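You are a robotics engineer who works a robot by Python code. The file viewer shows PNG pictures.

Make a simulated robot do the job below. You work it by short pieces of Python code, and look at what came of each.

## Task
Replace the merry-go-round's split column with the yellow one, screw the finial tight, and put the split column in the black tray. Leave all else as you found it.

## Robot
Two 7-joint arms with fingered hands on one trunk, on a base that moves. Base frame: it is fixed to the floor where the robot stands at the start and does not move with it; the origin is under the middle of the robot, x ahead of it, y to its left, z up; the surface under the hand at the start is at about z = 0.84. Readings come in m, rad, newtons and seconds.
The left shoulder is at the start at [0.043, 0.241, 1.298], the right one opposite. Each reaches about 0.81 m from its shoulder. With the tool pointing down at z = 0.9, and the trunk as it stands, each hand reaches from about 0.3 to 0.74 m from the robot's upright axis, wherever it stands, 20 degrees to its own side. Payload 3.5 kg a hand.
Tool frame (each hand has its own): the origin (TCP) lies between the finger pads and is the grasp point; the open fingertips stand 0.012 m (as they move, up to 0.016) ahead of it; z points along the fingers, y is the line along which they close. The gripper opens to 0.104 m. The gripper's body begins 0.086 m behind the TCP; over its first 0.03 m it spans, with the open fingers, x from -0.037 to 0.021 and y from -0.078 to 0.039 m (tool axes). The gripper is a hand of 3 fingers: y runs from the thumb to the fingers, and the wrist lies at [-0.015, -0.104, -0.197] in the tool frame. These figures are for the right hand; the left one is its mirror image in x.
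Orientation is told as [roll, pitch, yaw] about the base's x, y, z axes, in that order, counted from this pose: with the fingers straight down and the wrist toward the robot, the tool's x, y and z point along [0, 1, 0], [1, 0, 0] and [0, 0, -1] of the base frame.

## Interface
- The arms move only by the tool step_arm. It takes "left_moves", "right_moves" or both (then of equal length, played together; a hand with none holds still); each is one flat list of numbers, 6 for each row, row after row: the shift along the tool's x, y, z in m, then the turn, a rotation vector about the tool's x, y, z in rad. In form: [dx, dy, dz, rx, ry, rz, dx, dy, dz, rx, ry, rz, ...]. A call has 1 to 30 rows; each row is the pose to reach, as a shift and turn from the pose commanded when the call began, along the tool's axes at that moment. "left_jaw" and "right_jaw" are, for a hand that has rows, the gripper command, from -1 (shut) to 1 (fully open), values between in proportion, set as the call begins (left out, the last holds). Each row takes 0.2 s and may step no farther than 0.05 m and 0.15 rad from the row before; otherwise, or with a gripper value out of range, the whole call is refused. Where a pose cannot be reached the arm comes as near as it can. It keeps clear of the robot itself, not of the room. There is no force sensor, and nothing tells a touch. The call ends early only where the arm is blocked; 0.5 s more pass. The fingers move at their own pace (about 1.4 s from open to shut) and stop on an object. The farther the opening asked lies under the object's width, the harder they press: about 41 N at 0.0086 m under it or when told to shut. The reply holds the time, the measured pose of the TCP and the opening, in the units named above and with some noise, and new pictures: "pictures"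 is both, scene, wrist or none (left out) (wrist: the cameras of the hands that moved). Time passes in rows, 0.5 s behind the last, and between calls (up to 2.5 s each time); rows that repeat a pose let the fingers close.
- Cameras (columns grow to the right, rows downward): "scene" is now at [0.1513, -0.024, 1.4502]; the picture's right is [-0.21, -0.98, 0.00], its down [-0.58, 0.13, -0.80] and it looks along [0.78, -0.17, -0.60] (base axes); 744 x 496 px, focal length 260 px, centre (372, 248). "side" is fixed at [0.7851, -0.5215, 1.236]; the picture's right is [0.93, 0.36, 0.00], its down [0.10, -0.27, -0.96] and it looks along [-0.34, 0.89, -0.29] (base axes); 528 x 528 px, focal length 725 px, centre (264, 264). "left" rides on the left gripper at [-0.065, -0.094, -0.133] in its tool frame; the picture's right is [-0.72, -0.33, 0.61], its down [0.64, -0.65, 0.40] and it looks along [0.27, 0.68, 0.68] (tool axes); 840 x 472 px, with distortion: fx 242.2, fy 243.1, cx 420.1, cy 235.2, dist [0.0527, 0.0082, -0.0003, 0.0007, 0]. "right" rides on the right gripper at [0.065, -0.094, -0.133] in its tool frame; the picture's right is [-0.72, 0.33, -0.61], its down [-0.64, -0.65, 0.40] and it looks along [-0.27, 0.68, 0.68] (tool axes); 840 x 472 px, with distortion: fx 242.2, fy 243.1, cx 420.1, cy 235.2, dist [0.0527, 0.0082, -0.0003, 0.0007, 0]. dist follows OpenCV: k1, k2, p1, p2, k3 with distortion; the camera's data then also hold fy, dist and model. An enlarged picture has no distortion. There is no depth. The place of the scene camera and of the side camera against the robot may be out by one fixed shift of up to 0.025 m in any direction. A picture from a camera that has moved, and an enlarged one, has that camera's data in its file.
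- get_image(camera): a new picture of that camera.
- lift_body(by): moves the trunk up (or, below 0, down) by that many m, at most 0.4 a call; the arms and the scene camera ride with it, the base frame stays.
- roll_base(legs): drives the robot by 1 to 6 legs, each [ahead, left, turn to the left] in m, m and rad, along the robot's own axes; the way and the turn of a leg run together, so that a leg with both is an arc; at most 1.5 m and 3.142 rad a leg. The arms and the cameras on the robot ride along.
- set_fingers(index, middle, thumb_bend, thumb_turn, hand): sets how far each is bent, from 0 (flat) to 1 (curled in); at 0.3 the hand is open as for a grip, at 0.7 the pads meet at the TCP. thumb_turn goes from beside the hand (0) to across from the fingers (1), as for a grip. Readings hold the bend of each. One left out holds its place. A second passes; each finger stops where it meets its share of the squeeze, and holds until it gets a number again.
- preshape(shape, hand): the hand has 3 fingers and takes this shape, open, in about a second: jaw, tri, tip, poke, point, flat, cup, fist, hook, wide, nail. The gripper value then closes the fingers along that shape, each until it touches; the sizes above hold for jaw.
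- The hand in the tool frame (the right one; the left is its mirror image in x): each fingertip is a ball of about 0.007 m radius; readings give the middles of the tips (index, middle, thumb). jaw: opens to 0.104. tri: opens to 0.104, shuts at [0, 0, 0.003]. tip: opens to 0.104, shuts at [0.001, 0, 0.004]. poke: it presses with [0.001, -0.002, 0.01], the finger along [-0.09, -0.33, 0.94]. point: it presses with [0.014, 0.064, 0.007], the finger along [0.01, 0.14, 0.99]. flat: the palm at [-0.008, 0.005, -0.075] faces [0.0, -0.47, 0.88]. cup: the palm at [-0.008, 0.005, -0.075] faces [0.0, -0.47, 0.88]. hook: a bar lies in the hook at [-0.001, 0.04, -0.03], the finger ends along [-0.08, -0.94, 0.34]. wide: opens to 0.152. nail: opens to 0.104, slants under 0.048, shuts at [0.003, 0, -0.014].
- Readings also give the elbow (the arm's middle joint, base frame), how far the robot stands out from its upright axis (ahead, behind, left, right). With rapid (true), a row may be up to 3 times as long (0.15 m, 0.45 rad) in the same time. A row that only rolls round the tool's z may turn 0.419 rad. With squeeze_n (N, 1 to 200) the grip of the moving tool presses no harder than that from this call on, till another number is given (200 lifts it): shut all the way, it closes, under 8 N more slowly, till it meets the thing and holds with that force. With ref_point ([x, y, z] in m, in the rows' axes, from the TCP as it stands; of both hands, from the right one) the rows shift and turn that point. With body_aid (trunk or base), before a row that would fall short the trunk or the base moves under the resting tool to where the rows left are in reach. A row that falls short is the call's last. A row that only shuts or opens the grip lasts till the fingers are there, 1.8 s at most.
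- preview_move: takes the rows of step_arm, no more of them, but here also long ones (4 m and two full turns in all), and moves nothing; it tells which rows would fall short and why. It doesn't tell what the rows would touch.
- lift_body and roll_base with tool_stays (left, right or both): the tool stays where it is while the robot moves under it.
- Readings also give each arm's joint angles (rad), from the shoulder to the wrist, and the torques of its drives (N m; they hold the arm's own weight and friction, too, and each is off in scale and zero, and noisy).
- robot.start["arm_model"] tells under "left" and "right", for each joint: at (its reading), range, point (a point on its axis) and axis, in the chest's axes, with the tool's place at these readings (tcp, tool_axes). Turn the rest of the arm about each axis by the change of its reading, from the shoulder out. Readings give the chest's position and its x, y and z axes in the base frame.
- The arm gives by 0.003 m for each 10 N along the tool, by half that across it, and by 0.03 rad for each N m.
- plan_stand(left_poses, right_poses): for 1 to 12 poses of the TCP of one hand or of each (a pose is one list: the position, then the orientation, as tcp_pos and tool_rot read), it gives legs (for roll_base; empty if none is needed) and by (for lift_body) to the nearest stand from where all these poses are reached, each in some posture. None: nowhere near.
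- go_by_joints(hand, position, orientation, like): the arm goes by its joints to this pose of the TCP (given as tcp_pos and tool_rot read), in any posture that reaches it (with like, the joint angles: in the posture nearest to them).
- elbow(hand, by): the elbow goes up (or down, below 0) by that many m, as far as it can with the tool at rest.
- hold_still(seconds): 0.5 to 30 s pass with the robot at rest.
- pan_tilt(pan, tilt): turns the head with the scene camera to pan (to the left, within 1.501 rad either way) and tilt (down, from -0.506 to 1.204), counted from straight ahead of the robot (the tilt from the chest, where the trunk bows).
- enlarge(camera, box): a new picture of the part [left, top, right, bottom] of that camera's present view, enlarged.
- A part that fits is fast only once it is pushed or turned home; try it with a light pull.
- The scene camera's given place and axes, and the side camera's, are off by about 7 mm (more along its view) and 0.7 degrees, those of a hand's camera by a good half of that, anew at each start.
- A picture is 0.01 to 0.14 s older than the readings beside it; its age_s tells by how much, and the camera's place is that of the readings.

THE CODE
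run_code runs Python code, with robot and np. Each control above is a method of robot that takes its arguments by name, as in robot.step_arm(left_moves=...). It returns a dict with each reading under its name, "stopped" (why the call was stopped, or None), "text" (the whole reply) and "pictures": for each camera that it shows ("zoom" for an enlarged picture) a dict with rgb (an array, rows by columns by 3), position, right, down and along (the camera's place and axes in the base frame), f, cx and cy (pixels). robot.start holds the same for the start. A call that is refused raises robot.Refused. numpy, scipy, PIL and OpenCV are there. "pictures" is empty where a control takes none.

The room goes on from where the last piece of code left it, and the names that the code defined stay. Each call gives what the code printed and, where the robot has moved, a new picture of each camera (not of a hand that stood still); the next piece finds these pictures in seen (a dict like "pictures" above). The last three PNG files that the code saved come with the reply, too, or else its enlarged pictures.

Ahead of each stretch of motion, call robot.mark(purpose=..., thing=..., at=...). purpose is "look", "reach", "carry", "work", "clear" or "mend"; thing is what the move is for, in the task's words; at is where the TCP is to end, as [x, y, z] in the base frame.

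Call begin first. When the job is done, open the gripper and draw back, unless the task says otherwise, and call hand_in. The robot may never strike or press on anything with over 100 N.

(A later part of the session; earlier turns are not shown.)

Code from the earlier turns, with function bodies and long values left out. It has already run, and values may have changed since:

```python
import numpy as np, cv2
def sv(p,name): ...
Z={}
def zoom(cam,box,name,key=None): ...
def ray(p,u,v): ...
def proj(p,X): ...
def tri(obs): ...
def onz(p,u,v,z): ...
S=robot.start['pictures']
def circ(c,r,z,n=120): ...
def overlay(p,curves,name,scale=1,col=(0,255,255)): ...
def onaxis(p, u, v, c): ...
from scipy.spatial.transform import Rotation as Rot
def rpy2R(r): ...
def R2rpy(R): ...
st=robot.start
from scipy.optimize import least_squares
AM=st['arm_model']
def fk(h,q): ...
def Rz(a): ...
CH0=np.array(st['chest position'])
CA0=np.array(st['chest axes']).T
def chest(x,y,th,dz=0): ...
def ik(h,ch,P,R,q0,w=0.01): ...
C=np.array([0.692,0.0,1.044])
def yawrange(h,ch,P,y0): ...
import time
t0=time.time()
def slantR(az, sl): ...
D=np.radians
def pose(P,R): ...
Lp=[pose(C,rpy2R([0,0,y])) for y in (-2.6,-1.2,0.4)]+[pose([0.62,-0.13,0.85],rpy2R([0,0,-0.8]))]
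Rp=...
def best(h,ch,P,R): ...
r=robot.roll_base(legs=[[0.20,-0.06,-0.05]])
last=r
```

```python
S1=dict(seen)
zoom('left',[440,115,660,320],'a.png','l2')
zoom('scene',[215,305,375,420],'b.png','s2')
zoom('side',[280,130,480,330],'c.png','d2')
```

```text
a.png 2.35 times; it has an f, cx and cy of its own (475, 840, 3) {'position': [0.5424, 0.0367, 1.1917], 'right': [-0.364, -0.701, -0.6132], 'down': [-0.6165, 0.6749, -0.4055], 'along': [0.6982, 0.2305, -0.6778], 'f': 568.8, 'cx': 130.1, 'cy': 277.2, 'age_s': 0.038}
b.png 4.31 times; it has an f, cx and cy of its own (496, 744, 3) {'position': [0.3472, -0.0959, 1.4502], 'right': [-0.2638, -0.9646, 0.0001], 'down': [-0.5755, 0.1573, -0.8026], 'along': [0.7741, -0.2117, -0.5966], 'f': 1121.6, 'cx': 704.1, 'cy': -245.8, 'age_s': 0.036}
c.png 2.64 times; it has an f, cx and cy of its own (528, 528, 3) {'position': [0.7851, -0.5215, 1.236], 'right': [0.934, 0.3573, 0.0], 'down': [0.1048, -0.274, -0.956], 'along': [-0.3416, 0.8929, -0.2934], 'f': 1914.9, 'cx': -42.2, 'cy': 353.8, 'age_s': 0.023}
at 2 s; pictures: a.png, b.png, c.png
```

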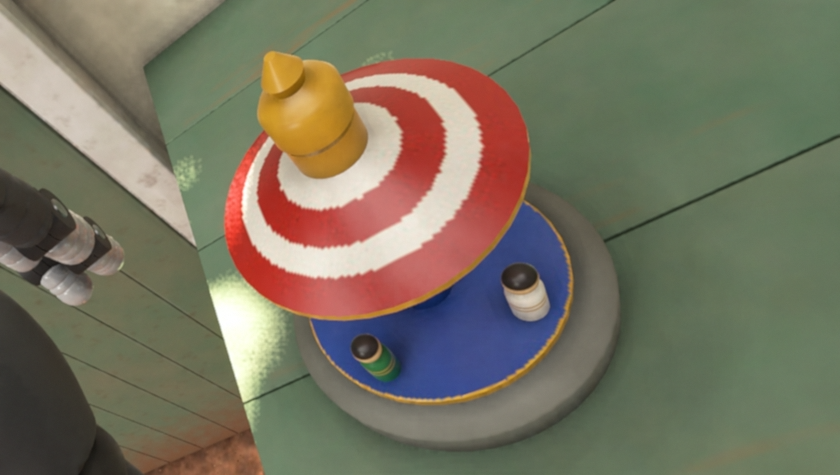

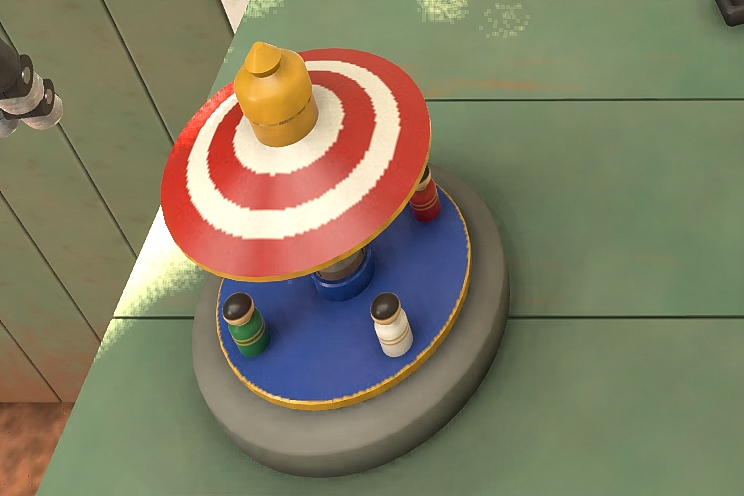

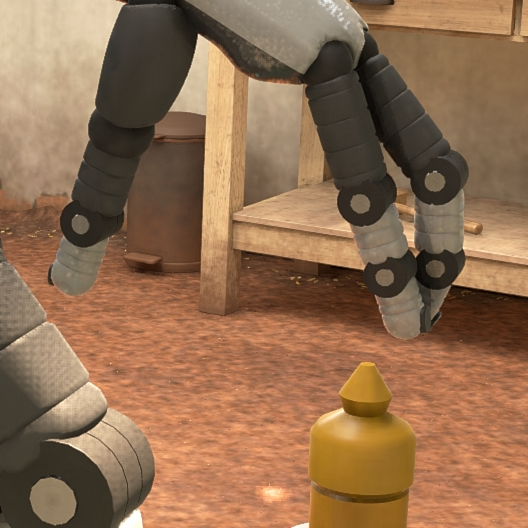

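```python
zoom('right',[310,330,590,472],'a.png','r2y')
zoom('scene',[440,320,560,400],'b.png','s2y')
zoom('right',[290,50,470,290],'c.png','r2b')
```

```text
a.png 3.09 times; it has an f, cx and cy of its own (475, 840, 3) {'position': [0.5557, -0.2151, 1.2278], 'right': [0.2861, -0.736, 0.6137], 'down': [-0.6873, -0.6039, -0.4038], 'along': [0.6678, -0.3061, -0.6785], 'f': 747.5, 'cx': 333.8, 'cy': -249.9, 'age_s': 0.045}
b.png 6.20 times; it has an f, cx and cy of its own (496, 744, 3) {'position': [0.3472, -0.0959, 1.4502], 'right': [-0.2638, -0.9646, 0.0001], 'down': [-0.5755, 0.1573, -0.8026], 'along': [0.7741, -0.2117, -0.5966], 'f': 1612.3, 'cx': -421.6, 'cy': -446.4, 'age_s': 0.036}
c.png 2.04 times; it has an f, cx and cy of its own (475, 840, 3) {'position': [0.5557, -0.2151, 1.2278], 'right': [0.2861, -0.736, 0.6137], 'down': [-0.6873, -0.6039, -0.4038], 'along': [0.6678, -0.3061, -0.6785], 'f': 493.3, 'cx': 499.6, 'cy': 363.6, 'age_s': 0.045}
at 2 s; pictures: a.png, b.png, c.png
```

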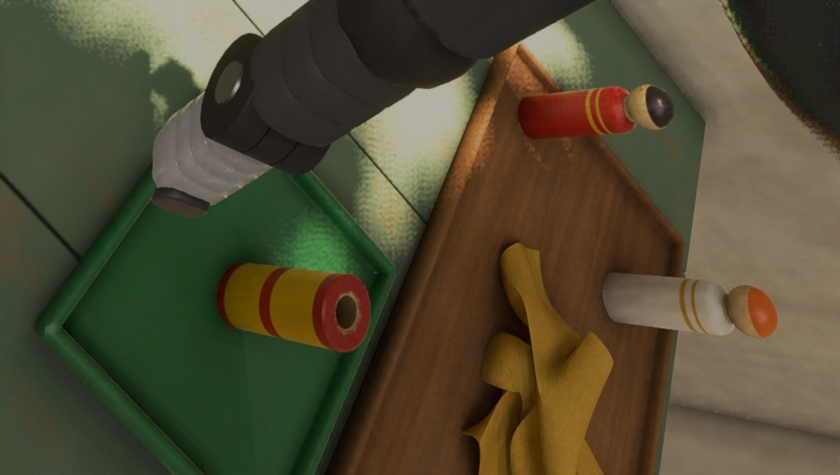

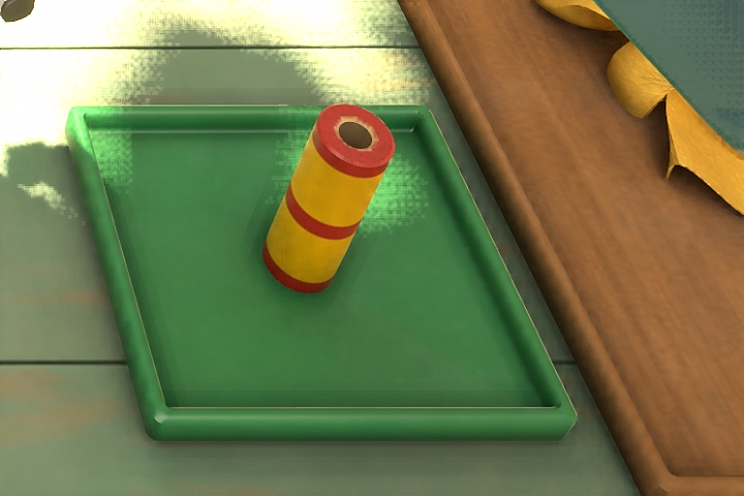

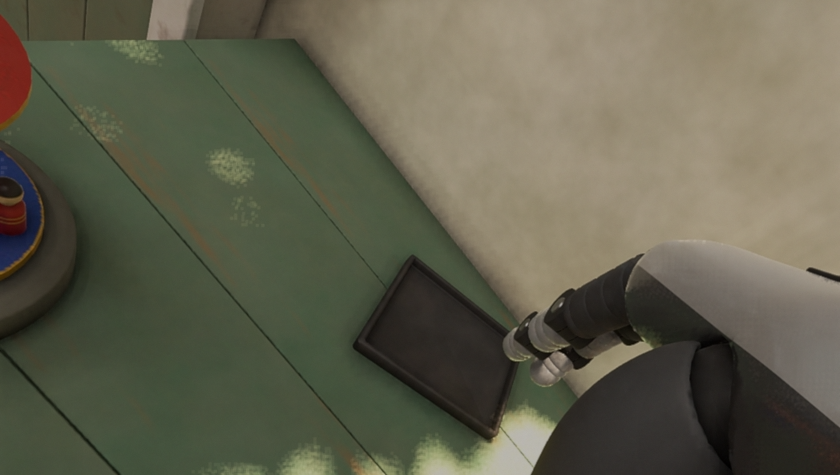

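```python
CAL={k:np.zeros(6) for k in ('scene','side','left','right')}
def corr(p,cam,cal=None,extra=None):
    c=(cal or CAL)[cam];B=np.stack([p['right'],p['down'],p['along']],1)
    U,_,Vt=np.linalg.svd(B);B=U@Vt
    q=dict(p);q['position']=np.array(p['position'])+B@c[:3]+(0 if extra is None else extra)
    B2=B@Rot.from_rotvec(c[3:]).as_matrix();q['right'],q['down'],q['along']=B2.T
    return q
Z['S0r']=S['right'];Z['S0l']=S['left'];Z['S0s']=S['scene'];Z['S0d']=S['side'];Z['S1r']=S1['right'];Z['S1l']=S1['left'];Z['S1s']=S1['scene'];Z['S1d']=S1['side']
CAM=dict(side_top='side',side1='side',side_hand='side',d2='side',S0d='side',S1d='side',right_mgr='right',right_tr='right',r2y='right',r2b='right',S0r='right',S1r='right',left_mgr='left',l2='left',S0l='left',S1l='left',scene_mgr='scene',scene_tray='scene',scene_yel='scene',scene_lh='scene',scene_tab='scene',s2='scene',s2y='scene',S0s='scene',S1s='scene')
STA={k:(1 if k in('d2','r2y','r2b','l2','s2','s2y') or k.startswith('S1') else 0) for k in CAM}
OBS=[('tip','side_top',259,62,1.5),('tip','right_mgr',494,39,1),('tip','left_mgr',289,27,1),('tip','scene_mgr',306,104.5,1),('tip','l2',271,55,1.5),('tip','s2',259,44,1.5),
('wh','side1',186,376,1),('wh','right_mgr',377,331,1),('wh','left_mgr',487,259,1),('wh','scene_mgr',379,322,1),('wh','l2',520,279,1),('wh','s2',386,308,1),
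('gr','side1',264,310,1.5),('gr','right_mgr',297,227,1),('gr','left_mgr',374,337,1),('gr','scene_mgr',274,319,1),('gr','l2',366,349,1),('gr','s2',238,309,1),
('rd','side1',341,434,1),('rd','right_mgr',471,311,1),('rd','left_mgr',444,202,1),('rd','scene_mgr',397,247,1.5),('rd','r2b',9,191,2),
('ye','side1',412,360,1),('ye','left_mgr',344,276,1),
('fl','right_mgr',604,175,1.5),('fl','left_mgr',217,213,1.5),('fl','scene_mgr',305,44,1.5),('fl','l2',144,66,1.5),('fl','r2b',296,39,1.5),('fl','S1s',285,264.5,1),
('nl','S0r',127,85,1),('nl','S0l',474,237,1),('nl','scene_tab',46,252,1.5),('nl','side1',184,311,1.5),('nl','S1l',501,392,1),('nl','S1s',205,450,1),
('yt','scene_yel',385,149,1),('yt','r2y',346,312,1),('yt','s2y',355,135,1),
('g2','scene_yel',192,397,3),('g2','s2y',158,418,3),('g2','r2y',47,329,2),
('g4','scene_yel',469,182,3),('g4','s2y',425,110,3),('g4','r2y',388,270,2),
('b1','scene_tray',40,87,2),('b1','scene_mgr',582,90,2),('b1','r2b',414,258,1.5),('b1','right_mgr',727,405,2),('b1','S1s',364,278,1),
('b3','scene_tray',82,166,2),('b3','scene_mgr',628,177,2),('b3','r2b',357,344,1.5),('b3','S1s',378,306,1),
]
def tipsW(r,h): return np.array(r[h+'_fingertips'])@rpy2R(r[h+'_tool_rot']).T+np.array(r[h+'_tcp_pos'])
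KN=[(tipsW(st,'left')[2],'side_hand',213.5,418.5,3),(tipsW(st,'left')[0],'side_hand',419,441,3),(tipsW(last,'left')[2],'d2',73,274,4),(tipsW(last,'left')[0],'d2',403,317,4),(tipsW(last,'right')[2],'S1d',57,357,4),(tipsW(last,'right')[1],'S1d',297,428,4)]
def bundle(OBS,KN,verbose=True):
    names=sorted({o[0] for o in OBS});cams=list(CAL);grp=sorted({(CAM[o[1]],STA[o[1]]) for o in OBS+KN if CAM[o[1]]!='side'})
    X0=[tri([(corr(Z[o[1]],CAM[o[1]]),o[2],o[3]) for o in OBS if o[0]==n])[0] for n in names]
    sig=dict(scene=[.012,.012,.014,.01,.01,.01],side=[.012,.012,.014,.01,.01,.01],left=[.003,.003,.004,.005,.005,.005],right=[.003,.003,.004,.005,.005,.005])
    def unpack(x):
        cal={c:x[6*i:6*i+6] for i,c in enumerate(cams)};k=24
        ex={g:x[k+3*i:k+3*i+3] for i,g in enumerate(grp)};k+=3*len(grp)
        return cal,ex,{n:x[k+3*i:k+3*i+3] for i,n in enumerate(names)}
    def f(x):
        cal,ex,X=unpack(x);res=[];cache={}
        for n,k,u,v,s in OBS+KN:
            if k not in cache: cache[k]=corr(Z[k],CAM[k],cal,ex.get((CAM[k],STA[k])))
            res+=list((proj(cache[k],X[n] if isinstance(n,str) else n)[0]-[u,v])/s)
        for c in cams: res+=list(cal[c]/sig[c])
        for g in grp: res+=list(ex[g]/0.0007)
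        if 'fl' in X: res.append((X['fl'][2]-X['nl'][2])/0.0005)
        return np.array(res)
    x0=np.r_[np.concatenate([CAL[c] for c in cams]),np.zeros(3*len(grp)),np.concatenate(X0)]
    s=least_squares(f,x0,loss='soft_l1',x_scale=0.002)
    cal,ex,X=unpack(s.x);cov=np.linalg.inv(s.jac.T@s.jac);sd=unpack(np.sqrt(np.diag(cov)))[2]
    if verbose:
        for c in cams: print(c,np.round(cal[c],4))
        for n in names: print(n,np.round(X[n],4),np.round(sd[n],4))
        rr=f(s.x)
        print('big',[(o[0] if isinstance(o[0],str) else 'K',o[1],np.round(rr[2*i:2*i+2],1).tolist()) for i,o in enumerate(OBS+KN) if np.abs(rr[2*i:2*i+2]).max()>1.5])
    return cal,X
cal,XP=bundle(OBS,KN)
CAL.update(cal)
```

```text
scene [ 0.0055  0.0022  0.0072  0.0009 -0.0015  0.0202]
side [-0.0074  0.0077 -0.0004  0.0002 -0.0047  0.0005]
left [-0.0001  0.0014  0.0046  0.0002 -0.0001  0.0013]
right [ 0.0003  0.0007 -0.     -0.0016  0.0021 -0.0012]
b1 [ 0.9778 -0.2436  0.8426] [0.0084 0.003  0.0068]
b3 [ 0.8298 -0.2468  0.8529] [0.0053 0.0027 0.0056]
fl [1.1385 0.0143 0.8376] [0.0039 0.0029 0.0019]
g2 [ 0.5627 -0.3666  0.8521] [0.0018 0.0025 0.0035]
g4 [ 0.6425 -0.5419  0.8504] [0.0025 0.004  0.0047]
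gr [0.6749 0.0452 0.9163] [0.0012 0.0023 0.0014]
nl [0.6051 0.1711 0.8376] [0.0015 0.0028 0.0019]
rd [ 0.7237 -0.0429  0.9164] [0.0012 0.0022 0.0014]
tip [6.9940e-01 7.0000e-04 1.0659e+00] [0.001  0.0022 0.0011]
wh [ 0.6556 -0.0227  0.9162] [0.0012 0.0022 0.0013]
ye [0.7435 0.0251 0.9161] [0.0013 0.0024 0.0015]
yt [ 0.6025 -0.454   0.929 ] [0.0018 0.0026 0.003 ]
big [('tip', 'left_mgr', [-2.0, -0.1]), ('nl', 'scene_tab', [-2.3, 0.6]), ('g4', 'r2y', [2.2, 0.2]), ('b3', 'S1s', [-0.0, 2.6])]
at 2 s; pictures: none, as the robot has not moved
```

```python
from scipy.spatial.transform import Slerp
from scipy.interpolate import CubicSpline, PchipInterpolator
CMD={h:(np.array(last[h+'_tcp_pos']),rpy2R(last[h+'_tool_rot'])) for h in ('left','right')}
def rows_of(h,poses):
    P0,Rr=CMD[h];out=[]
    for P,R in poses:
        out+=list(Rr.T@(np.array(P)-P0))+list(Rot.from_matrix(Rr.T@R).as_rotvec())
    return [float(x) for x in out]
def path(h,way,vmax=0.04,wmax=0.135,n=None,start=None,ease=True):
    """way: list of (P,R); smooth path through them, eased at both ends"""
    W=[start or CMD[h]]+[(np.array(P,float),R) for P,R in way]
    seg=[max(np.linalg.norm(W[i+1][0]-W[i][0])/vmax,Rot.from_matrix(W[i][1].T@W[i+1][1]).magnitude()/wmax,1e-3) for i in range(len(W)-1)]
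    T=np.r_[0,np.cumsum(seg)]
    fP=PchipInterpolator(T,np.array([w[0] for w in W])) if len(W)>2 else (lambda t:W[0][0]+(W[1][0]-W[0][0])*t/T[-1])
    fR=Slerp(T,Rot.from_matrix([w[1] for w in W]))
    N=n or int(np.ceil(T[-1]))+(1 if ease else 0)
    while True:
        w=np.ones(N)
        if ease and N>=3: w[0]=0.55;w[-1]=0.45
        s=np.clip(np.cumsum(w)/w.sum()*T[-1],0,T[-1])
        out=[(np.array(fP(t)),fR(t).as_matrix()) for t in s]
        A=[W[0]]+out
        if all(np.linalg.norm(A[i+1][0]-A[i][0])<0.0485 and Rot.from_matrix(A[i][1].T@A[i+1][1]).magnitude()<0.147 for i in range(N)): return out
        N+=1
def meas(r,h): return np.array(r[h+'_tcp_pos']),rpy2R(r[h+'_tool_rot'])
LOG=[]
def go(left=None,right=None,quiet=False,**kw):
    global last
    a={}
    if left is not None and right is not None:
        N=max(len(left),len(right));left=left+[left[-1]]*(N-len(left));right=right+[right[-1]]*(N-len(right))
    if left is not None:a['left_moves']=rows_of('left',left)
    if right is not None:a['right_moves']=rows_of('right',right)
    r=robot.step_arm(**a,**kw);last=r;LOG.append(r)
    for h,ps in (('left',left),('right',right)):
        if ps is None: continue
        CMD[h]=ps[-1];P,R=meas(r,h)
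        if not quiet or r['stopped']: print(h,'t',r['t'],'pos',P,'err',np.round(P-ps[-1][0],4),'rpy',r[h+'_tool_rot'],'rerr',np.round(Rot.from_matrix(R@ps[-1][1].T).as_rotvec(),3),'w',r[h+'_gripper_width'],'\n   tips',r[h+'_fingertips'],'\n   q',r[h+'_joint angles'],'\n   tau',r[h+'_joint torques'],'chest',r['chest position'])
    if r['stopped']: print('STOPPED',r['stopped'],'\n',r['text'])
    return r
def prev(left=None,right=None):
    a={}
    if left is not None:a['left_moves']=rows_of('left',left)
    if right is not None:a['right_moves']=rows_of('right',right)
    r=robot.preview_move(**a);print(r['text']);return r
def down(yaw): return rpy2R([0,0,yaw])
def jaw(w): return float(np.clip(2*w/0.104-1,-1,1))
AX=np.array([0.6994,0.0007])
OFF={'left':np.array([0.002,0.0005,0])}
def overax(yaw,z,ax=None,off=None):
    R=down(yaw);ax=AX if ax is None else ax;off=OFF['left'] if off is None else off
    return np.array([ax[0],ax[1],z])-R@off,R
p=corr(Z['side_top'],'side')
for nm,uv in dict(tip=(259,62),shL=(155,192),shR=(349,200),finbL=(152,266),finbR=(344,277),hubtL=(156,281),hubtR=(336,291),hubbL=(153,366),hubbR=(331,380)).items(): print(nm,np.round(onaxis(p,*uv,AX),4))
p=corr(Z['side1'],'side')
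for nm,uv in dict(canL=(164,205),canR=(463,229),colL=(273,300),colR=(338,300),colbL=(269,400),collarTL=(263,405),collarBL=(262,432),platL=(148,432),platR=(451,462),baseL=(111,470),baseR=(486,500)).items(): print(nm,np.round(onaxis(p,*uv,AX),4))
Y0=D(-175)
w1=[([0.655,0.075,1.095],down(-0.75)),([0.69,0.015,1.10],down(-2.0)),overax(Y0,1.082)]
pa=path('left',w1);print(len(pa))
prev(left=pa)
prev(left=w1+[overax(Y0,1.046)]+[overax(Y0+D(a),1.046) for a in range(15,211,15)])
```

```text
tip [-0.      1.0659]
shL [0.0149 1.0433]
shR [-0.0152  1.0442]
finbL [0.0147 1.0307]
finbR [-0.0153  1.0313]
hubtL [0.014  1.0282]
hubtR [-0.0142  1.0288]
hubbL [0.0137 1.0135]
hubbR [-0.0144  1.0136]
canL [0.0597 0.9894]
canR [-0.0604  0.9906]
colL [0.0128 0.9473]
colR [-0.0139  0.9504]
colbL [0.0121 0.8991]
collarTL [0.0145 0.8964]
collarBL [0.0143 0.883 ]
platL [0.0638 0.8807]
platR [-0.0649  0.8845]
baseL [0.0797 0.8619]
baseR [-0.0802  0.8712]
24
every row is in reach
left fingertips at the last pose, as now bent (base frame): [[0.643, 0.003, 1.079], [0.643, -0.014, 1.078], [0.76, 0.007, 1.08]]
every row is in reach
left fingertips at the last pose, as now bent (base frame): [[0.752, 0.027, 1.043], [0.744, 0.041, 1.042], [0.653, -0.036, 1.044]]
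at 2 s; pictures: scene, side
```

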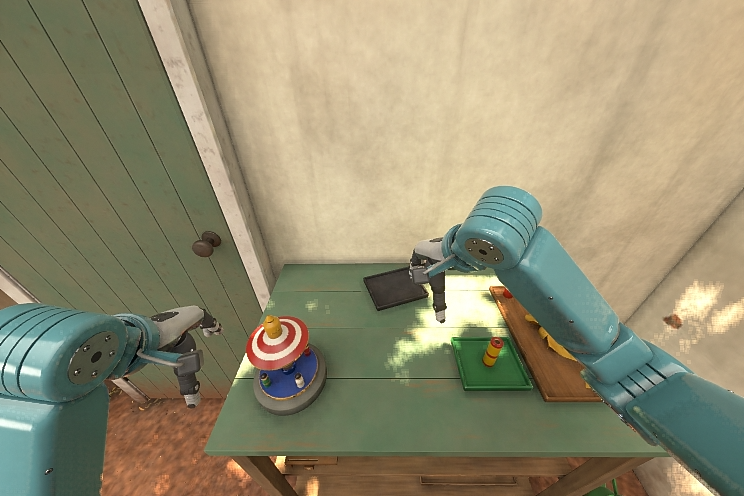

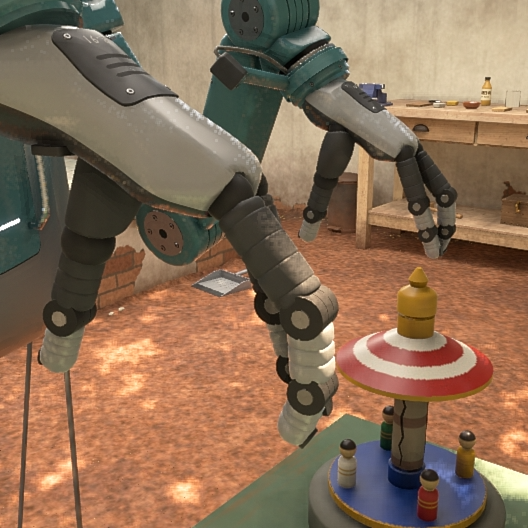

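```python
robot.mark(purpose='reach',thing='finial',at=[0.70,0.001,1.046])
w1=[([0.655,0.075,1.095],down(-0.75)),([0.69,0.015,1.10],down(-2.0)),overax(Y0+0.2,1.085),overax(Y0,1.062)]
r=go(left=path('left',w1),left_jaw=jaw(0.056))
zoom('side',[340,190,500,350],'a.png','d3')
pp=proj(corr(robot.get_image(camera='left')['pictures']['left'],'left'),[0.699,0.001,1.04])[0];print(pp)
zoom('left',[int(pp[0]-90),int(pp[1]-70),int(pp[0]+90),int(pp[1]+70)],'b.png','l3')
zoom('scene',[225,280,325,360],'c.png','s3')
```

```text
left t 7.5 pos [0.7028 0.0024 1.0642] err [ 0.0031 -0.0003  0.0022] rpy [0.006, 0.002, -3.051] rerr [-0.006 -0.003  0.003] w 0.0566 
   tips [[-0.0057, 0.0357, 0.004], [0.011, 0.035, 0.0047], [-0.0001, -0.0356, 0.0035]] 
   q [1.576, -0.101, -1.641, 0.318, 1.984, -2.03, -2.505] 
   tau [16.01, -0.06, 2.58, -0.48, 0.36, -0.38, 0.14] chest [0.2216, -0.0657, 1.3014]
a.png 3.30 times; it has an f, cx and cy of its own (528, 528, 3) {'position': [0.7851, -0.5215, 1.236], 'right': [0.934, 0.3573, 0.0], 'down': [0.1048, -0.274, -0.956], 'along': [-0.3416, 0.8929, -0.2934], 'f': 2393.6, 'cx': -250.8, 'cy': 244.2, 'age_s': 0.041}
[441.67920127 287.54180264]
b.png 3.44 times; it has an f, cx and cy of its own (475, 840, 3) {'position': [0.7908, 0.0768, 1.1968], 'right': [0.26, 0.7432, -0.6165], 'down': [0.7097, -0.5801, -0.3999], 'along': [-0.6548, -0.3335, -0.6782], 'f': 833.7, 'cx': 349.8, 'cy': 62.3, 'age_s': 0.023}
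c.png 6.20 times; it has an f, cx and cy of its own (496, 744, 3) {'position': [0.3476, -0.0961, 1.4518], 'right': [-0.2637, -0.9646, 0.0001], 'down': [-0.5757, 0.1573, -0.8023], 'along': [0.7739, -0.2117, -0.5969], 'f': 1612.3, 'cx': 973.4, 'cy': -198.4, 'age_s': 0.021}
at 7 s; pictures: scene, left, side, a.png, b.png, c.png
```

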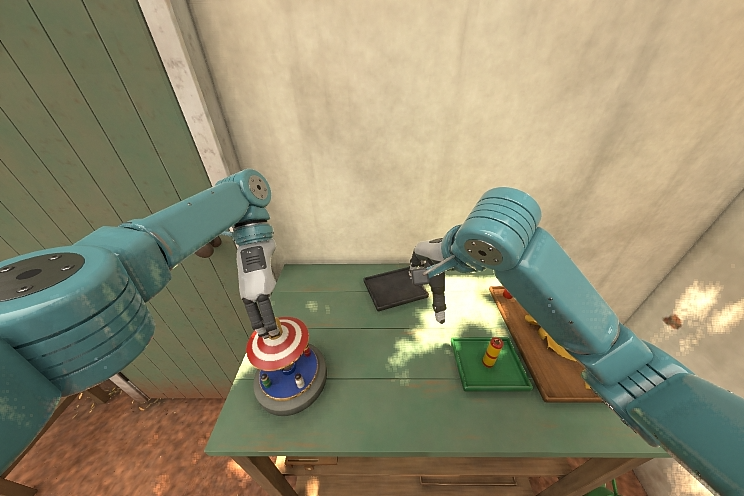

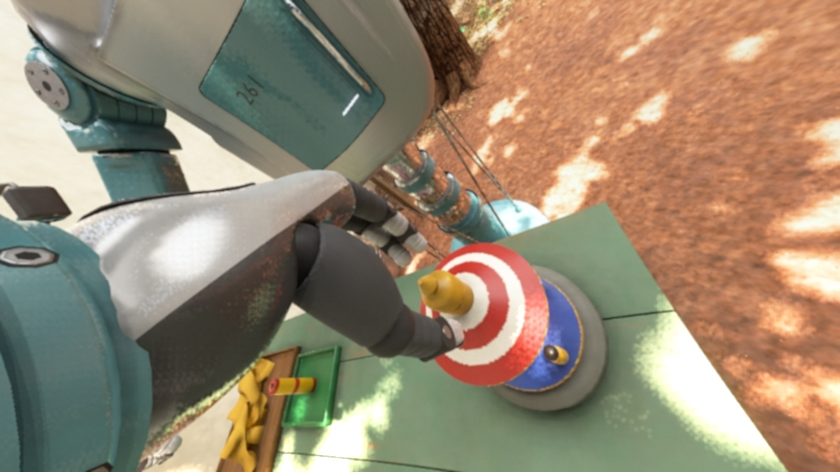

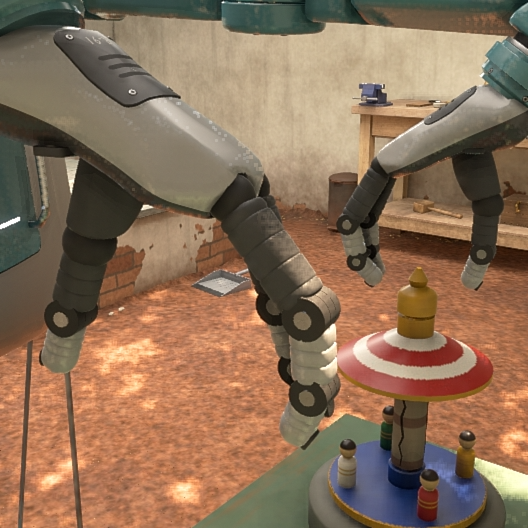

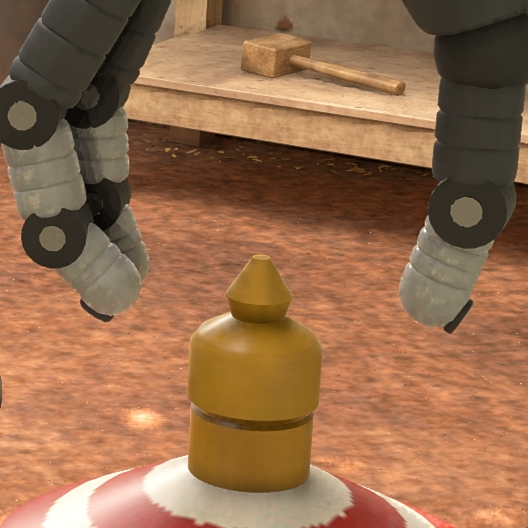

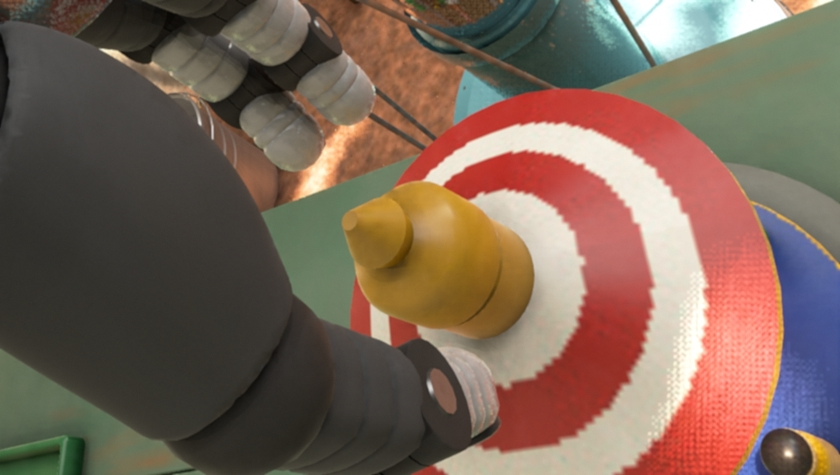

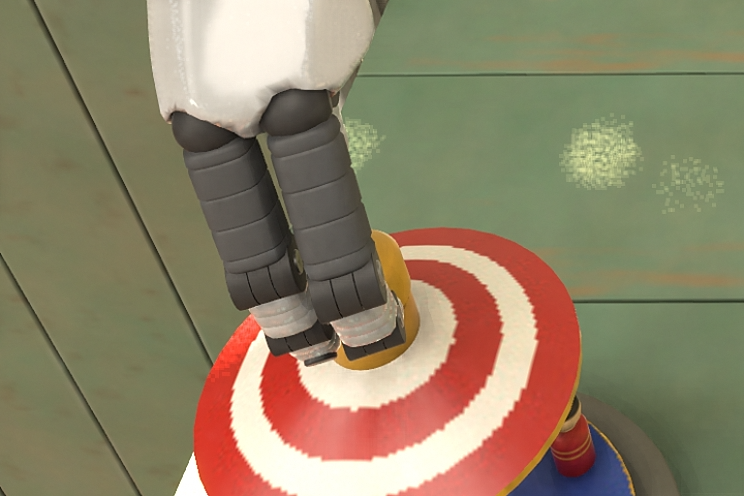

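```python
Z['S2l']=seen['left']
for k,c in dict(d3='side',l3='left',s3='scene',S2l='left').items(): CAM[k]=c;STA[k]=2
T=tipsW(last,'left')
print(T,proj(corr(Z['l3'],'left'),T),proj(corr(Z['d3'],'side'),T))
OBS+=[('tip','l3',349,222,1.5),('nl','S2l',606,204,1),('yt','S2l',273.5,386,1),('ye','l3',786,454,3)]
KN+=[(T[1],'d3',112,288,4),(T[2],'d3',430,296,4),(T[0],'l3',344,96,4),(T[1],'l3',295,142,4)]
cal,XP=bundle(OBS,KN);CAL.update(cal)
overlay(corr(Z['l3'],'left'),[T,circ(XP['tip'],0.015,1.031,40),circ(XP['tip'],0.06,0.990)],'b.png')
overlay(corr(Z['d3'],'side'),[T,circ(XP['tip'],0.015,1.031,40)],'a.png')
```

```text
[[ 0.66674101  0.00482362  1.06009448]
 [ 0.66895051 -0.01174834  1.05949609]
 [ 0.73825377  0.00569999  1.06077067]] [[343.95052914  92.76270321]
 [296.23653482 140.25330549]
 [450.0635     388.21359632]] [[122.06247671 260.91610783]
 [115.34463407 284.7820333 ]
 [436.97016041 290.89437228]]
scene [ 0.0061  0.0016  0.0077  0.0021 -0.0015  0.0206]
side [-0.0071  0.0068 -0.0024 -0.0009 -0.0044 -0.0015]
left [-0.0001  0.0004  0.0047  0.0013 -0.0006  0.0008]
right [ 0.0011  0.0001  0.0006 -0.0013  0.0034 -0.0014]
b1 [ 0.979  -0.2445  0.8437] [0.0084 0.0022 0.0066]
b3 [ 0.8314 -0.2477  0.8534] [0.0052 0.0018 0.0055]
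fl [1.1414 0.0135 0.8377] [0.0032 0.0015 0.0015]
g2 [ 0.5642 -0.3677  0.8519] [0.0014 0.0019 0.0029]
g4 [ 0.6441 -0.5433  0.8502] [0.0022 0.0037 0.0041]
gr [0.6762 0.0444 0.9168] [0.0007 0.0006 0.0009]
nl [0.6067 0.1704 0.8378] [0.0008 0.001  0.0014]
rd [ 0.7251 -0.0437  0.917 ] [0.0007 0.0007 0.0008]
tip [ 7.0040e-01 -1.0000e-04  1.0666e+00] [0.0005 0.0005 0.0005]
wh [ 0.6569 -0.0236  0.9167] [0.0006 0.0006 0.0008]
ye [0.7448 0.0243 0.9168] [0.0007 0.0007 0.0009]
yt [ 0.6041 -0.4554  0.9287] [0.0014 0.002  0.0019]
big [('tip', 'left_mgr', [-2.0, -0.1]), ('nl', 'scene_tab', [-2.2, 0.6]), ('g4', 'r2y', [2.1, 0.2]), ('b3', 'S1s', [-0.0, 2.6])]
at 7 s; pictures: b.png, a.png
```

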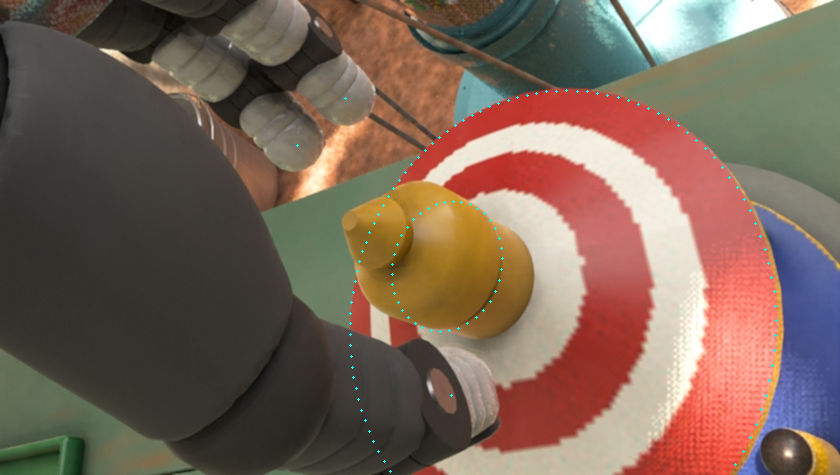

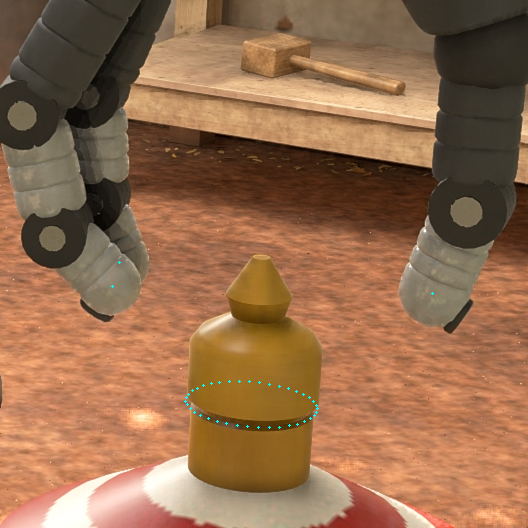

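```python
AX=XP['tip'][:2].copy()
Y0=D(-162)
P,R=overax(Y0,1.0435)
r=go(left=path('left',[(P-np.array([0.001,0,0.001]),R)],n=3),left_jaw=jaw(0.040))
print('want',P)
zoom('side',[340,210,500,370],'a.png','d4')
zoom('left',[351,217,531,357],'b.png','l4')
T=tipsW(last,'left');print(T)
overlay(corr(Z['l4'],'left'),[T,circ(XP['tip'],0.015,1.0317,40),circ(XP['tip'],0.06,0.9905)],'b.png')
overlay(corr(Z['d4'],'side'),[T],'a.png')
```

```text
left t 8.5 pos [7.0190e-01 5.0000e-04 1.0436e+00] err [ 0.0027 -0.0015  0.0011] rpy [0.007, -0.001, -2.823] rerr [-0.007 -0.001  0.004] w 0.0373 
   tips [[-0.0057, 0.0237, 0.0032], [0.0104, 0.0252, 0.0028], [0.0007, -0.0243, 0.0024]] 
   q [1.529, 0.04, -1.571, 0.534, 2.03, -1.885, -2.217] 
   tau [16.18, 0.74, 3.92, -0.04, 0.43, -0.4, 0.06] chest [0.2216, -0.0659, 1.3015]
want [0.70021452 0.00198164 1.0435    ]
a.png 3.30 times; it has an f, cx and cy of its own (528, 528, 3) {'position': [0.7851, -0.5215, 1.236], 'right': [0.934, 0.3573, 0.0], 'down': [0.1048, -0.274, -0.956], 'along': [-0.3416, 0.8929, -0.2934], 'f': 2393.6, 'cx': -250.8, 'cy': 178.2, 'age_s': 0.045}
b.png 3.44 times; it has an f, cx and cy of its own (475, 840, 3) {'position': [0.7708, 0.0931, 1.1758], 'right': [0.0849, 0.7812, -0.6185], 'down': [0.8215, -0.4061, -0.4002], 'along': [-0.5638, -0.4742, -0.6763], 'f': 833.7, 'cx': 349.8, 'cy': 62.3, 'age_s': 0.027}
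[[ 0.67761123 -0.00153282  1.04038388]
 [ 0.68122921 -0.01728927  1.04089807]
 [ 0.72519939  0.00743003  1.04118066]]
at 8 s; pictures: scene, left, side, b.png, a.png
```

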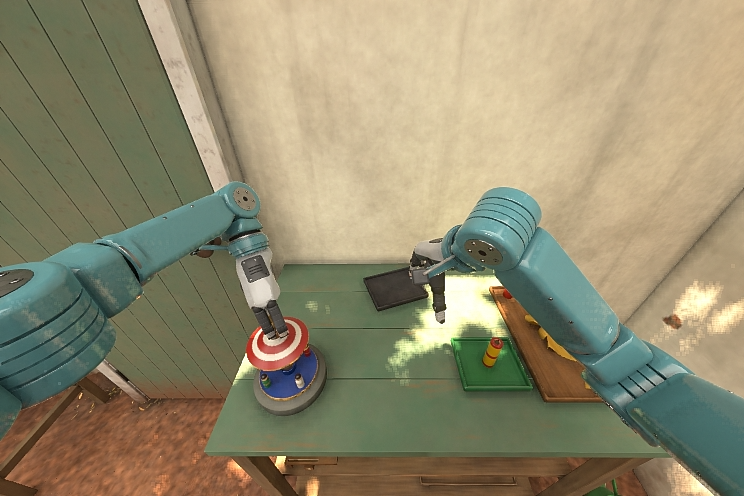

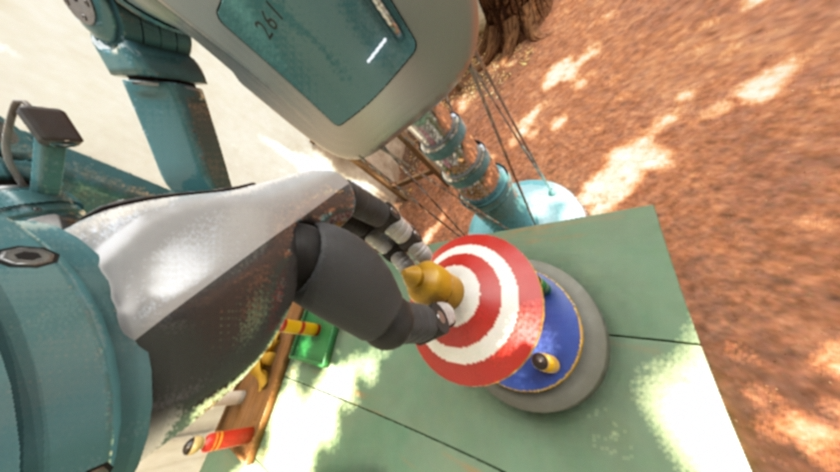

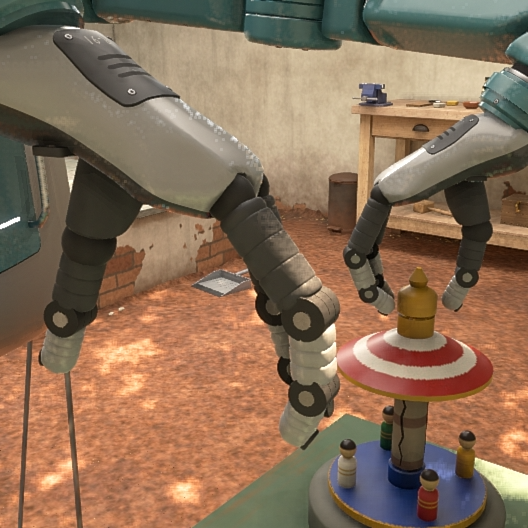

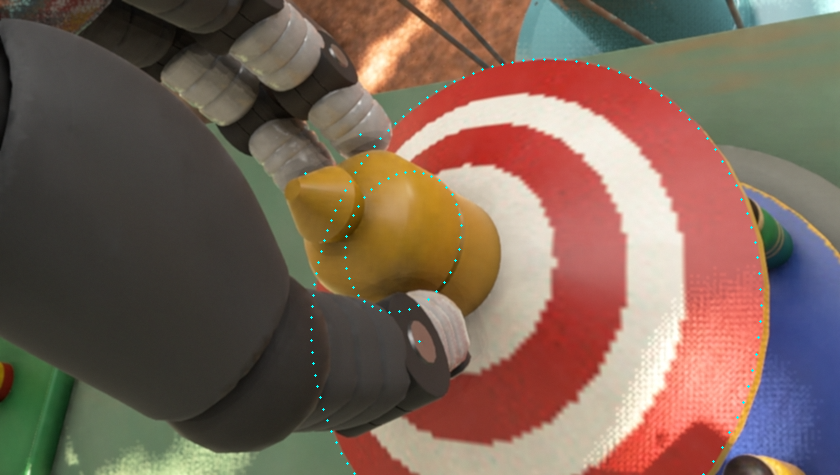

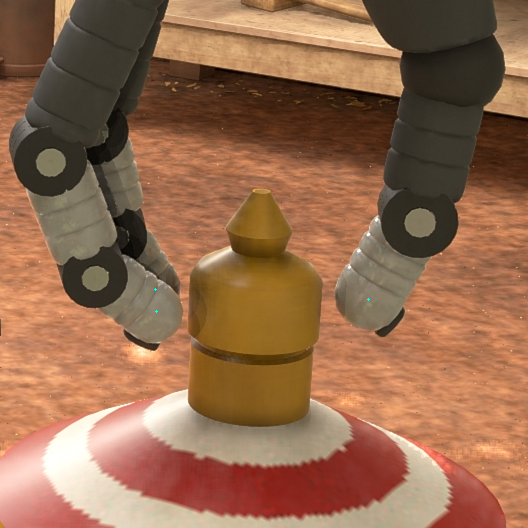

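```python
ERR={'left':np.array([0.0027,-0.0013,0.0012]),'right':np.zeros(3)}
ZG=1.0415
def lax(yaw,z,**k):
    P,R=overax(yaw,z,**k);return P-ERR['left'],R
r=go(left=[lax(Y0,ZG)],quiet=True)
r=go(left=[lax(Y0,ZG)],left_jaw=-1,squeeze_n=30)
zoom('side',[300,250,528,528],'a.png','d5')
robot.mark(purpose='work',thing='finial',at=[0.70,0.0,1.042])
r=go(left=path('left',[lax(Y0+D(a),ZG) for a in (10,20)],n=4))
zoom('side',[300,250,528,528],'b.png','d6')
```

```text
left t 10.2 pos [0.6995 0.0021 1.0422] err [ 0.002  -0.0012  0.0019] rpy [0.009, 0.0, -2.824] rerr [-0.009 -0.003  0.003] w 0.022 
   tips [[-0.0059, 0.0171, 0.0042], [0.0109, 0.0177, 0.004], [0.0003, -0.0203, 0.0031]] 
   q [1.525, 0.059, -1.569, 0.571, 2.03, -1.874, -2.203] 
   tau [16.13, 0.46, 4.05, 0.01, 0.46, -0.3, 0.05] chest [0.2217, -0.0659, 1.3014]
a.png 1.90 times; it has an f, cx and cy of its own (528, 528, 3) {'position': [0.7851, -0.5215, 1.236], 'right': [0.934, 0.3573, 0.0], 'down': [0.1048, -0.274, -0.956], 'along': [-0.3416, 0.8929, -0.2934], 'f': 1377.6, 'cx': 26.6, 'cy': 26.6, 'age_s': 0.018}
left t 11.8 pos [0.6996 0.0019 1.0425] err [ 0.0028 -0.0012  0.0022] rpy [0.008, -0.005, -2.478] rerr [-0.009 -0.001  0.   ] w 0.0182 
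   tips [[-0.0059, 0.0171, 0.0042], [0.0117, 0.0159, 0.0028], [-0.0003, -0.0183, 0.0031]] 
   q [1.513, 0.246, -1.543, 0.846, 2.115, -1.651, -1.822] 
   tau [16.89, -0.29, 5.54, 0.39, 0.83, -0.34, 0.08] chest [0.222, -0.0651, 1.2996]
b.png 1.90 times; it has an f, cx and cy of its own (528, 528, 3) {'position': [0.7851, -0.5215, 1.236], 'right': [0.934, 0.3573, 0.0], 'down': [0.1048, -0.274, -0.956], 'along': [-0.3416, 0.8929, -0.2934], 'f': 1377.6, 'cx': 26.6, 'cy': 26.6, 'age_s': 0.042}
at 12 s; pictures: scene, left, side, a.png, b.png
```

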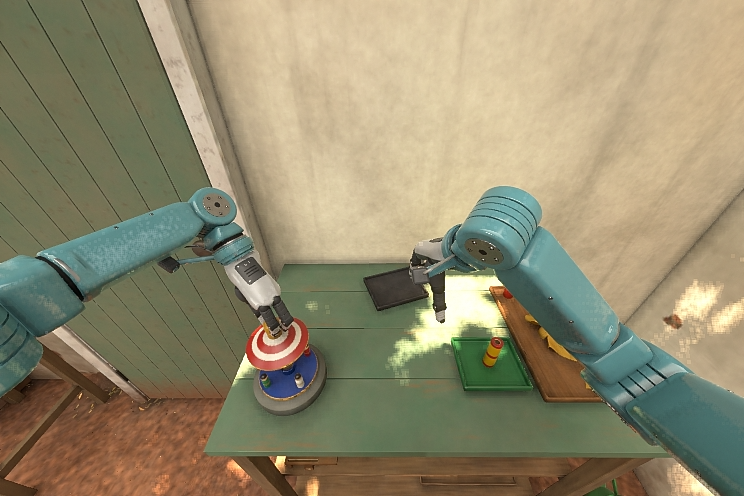

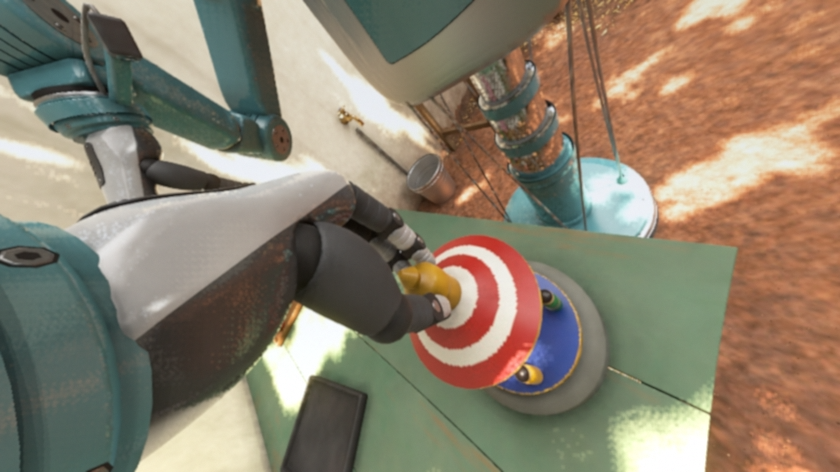

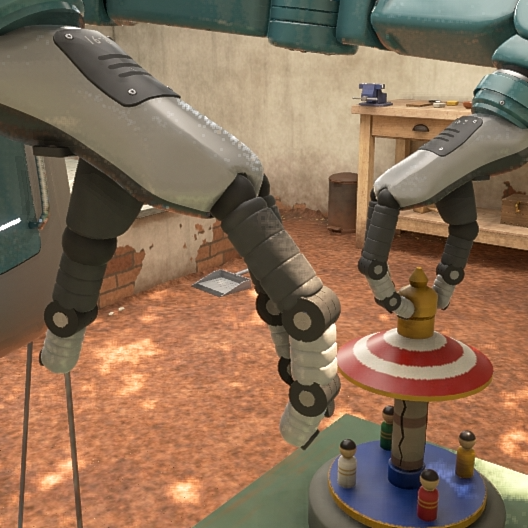

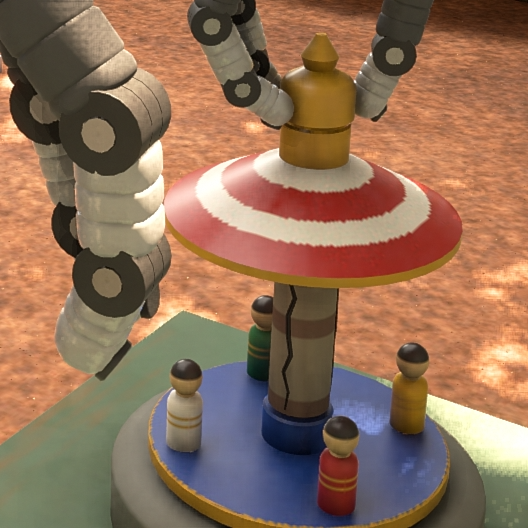

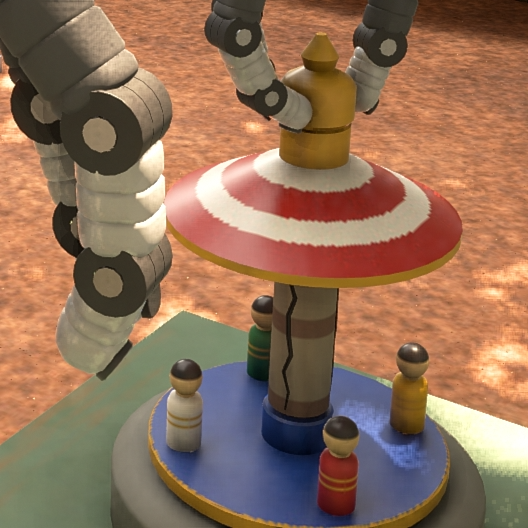

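```python
E180=np.array([0.0027,-0.0012,0.002])
def lax(yaw,z,**k):
    P,R=overax(yaw,z,**k);return P-E180*(0.15+0.85*(1-np.cos(yaw))/2),R
def stroke(a0,a1,z0,z1,f=None):
    f=f or lax;n=int(abs(a1-a0)/7)+1
    return [f(D(a0+(a1-a0)*k/n),z0+(z1-z0)*k/n) for k in range(1,n+1)]
def tipz(key):
    return zoom('side',[365,245,475,355],key+'.png',key)
tipz('t0')
r=go(left=path('left',stroke(-142,-60,1.0422,1.0426)))
tipz('t1')
```

```text
t0.png 4.80 times; it has an f, cx and cy of its own (528, 528, 3) {'position': [0.7851, -0.5215, 1.236], 'right': [0.934, 0.3573, 0.0], 'down': [0.1048, -0.274, -0.956], 'along': [-0.3416, 0.8929, -0.2934], 'f': 3481.6, 'cx': -484.8, 'cy': 91.2, 'age_s': 0.042}
left t 14.5 pos [ 6.9810e-01 -6.0000e-04  1.0414e+00] err [ 0.0007 -0.0004 -0.0005] rpy [-0.001, -0.01, -1.045] rerr [-0.009 -0.004  0.002] w 0.0172 
   tips [[-0.0059, 0.0171, 0.0042], [0.0106, 0.0153, 0.0032], [-0.0006, -0.0193, 0.0034]] 
   q [1.646, 0.691, -1.787, 1.751, 1.48, -0.712, 0.103] 
   tau [15.41, -0.08, 9.88, -0.86, -0.06, 1.9, 0.19] chest [0.222, -0.065, 1.3008]
t1.png 4.80 times; it has an f, cx and cy of its own (528, 528, 3) {'position': [0.7851, -0.5215, 1.236], 'right': [0.934, 0.3573, 0.0], 'down': [0.1048, -0.274, -0.956], 'along': [-0.3416, 0.8929, -0.2934], 'f': 3481.6, 'cx': -484.8, 'cy': 91.2, 'age_s': 0.019}
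at 15 s; pictures: scene, left, side, t0.png, t1.png
```

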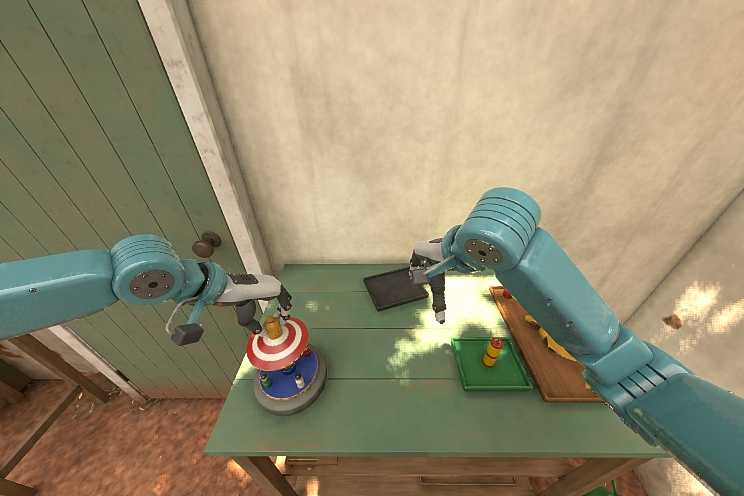

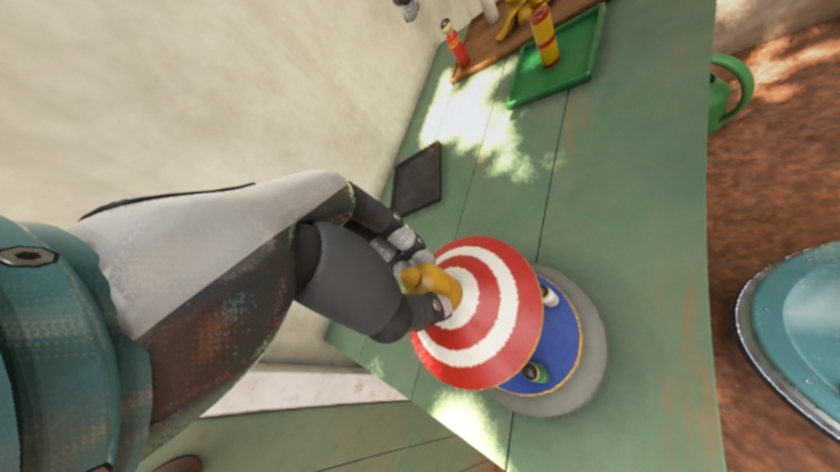

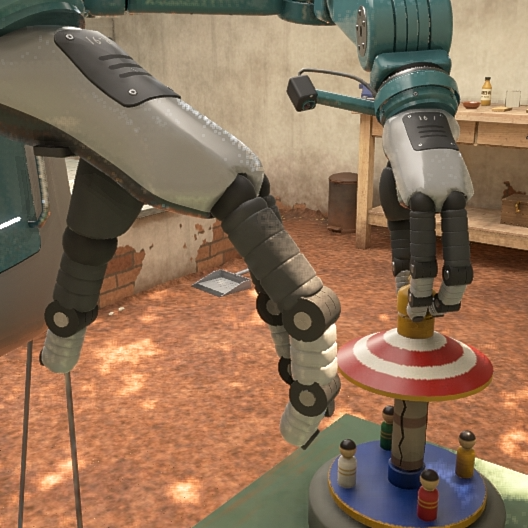

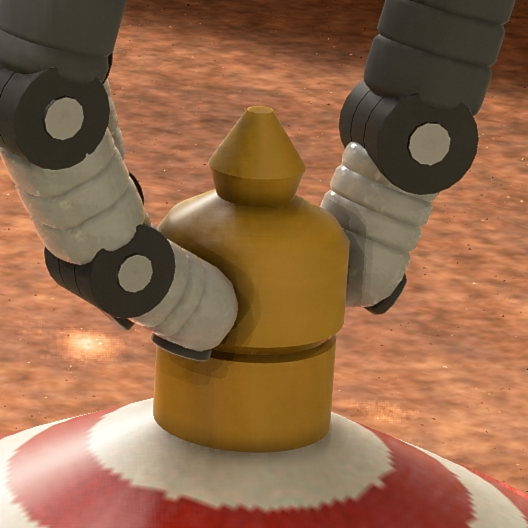

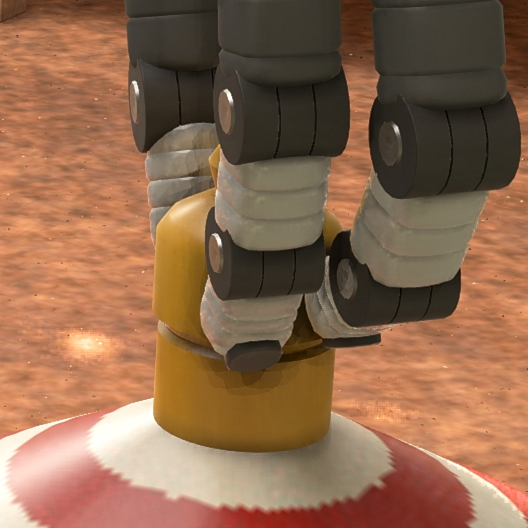

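```python
pa=path('left',stroke(-60,28,1.0430,1.0442))
prev(left=pa)
r=go(left=pa)
tipz('t2')
```

```text
every row is in reach
left fingertips at the last pose, as now bent (base frame): [[0.72, 0.0, 1.041], [0.711, 0.014, 1.042], [0.686, -0.013, 1.042]]
left t 17.4 pos [ 0.7006 -0.003   1.0429] err [ 0.0003 -0.0012 -0.0009] rpy [-0.011, -0.001, 0.488] rerr [-0.009 -0.006 -0.001] w 0.0168 
   tips [[-0.006, 0.0164, 0.0036], [0.0102, 0.0162, 0.0026], [0.0016, -0.0185, 0.0028]] 
   q [1.59, 0.351, -1.717, 1.78, 0.901, -1.682, 1.995] 
   tau [16.93, 0.08, 9.11, -1.44, -2.23, 0.04, 0.38] chest [0.2197, -0.0652, 1.3027]
t2.png 4.80 times; it has an f, cx and cy of its own (528, 528, 3) {'position': [0.7851, -0.5215, 1.236], 'right': [0.934, 0.3573, 0.0], 'down': [0.1048, -0.274, -0.956], 'along': [-0.3416, 0.8929, -0.2934], 'f': 3481.6, 'cx': -484.8, 'cy': 91.2, 'age_s': 0.031}
at 17 s; pictures: scene, left, side, t2.png
```

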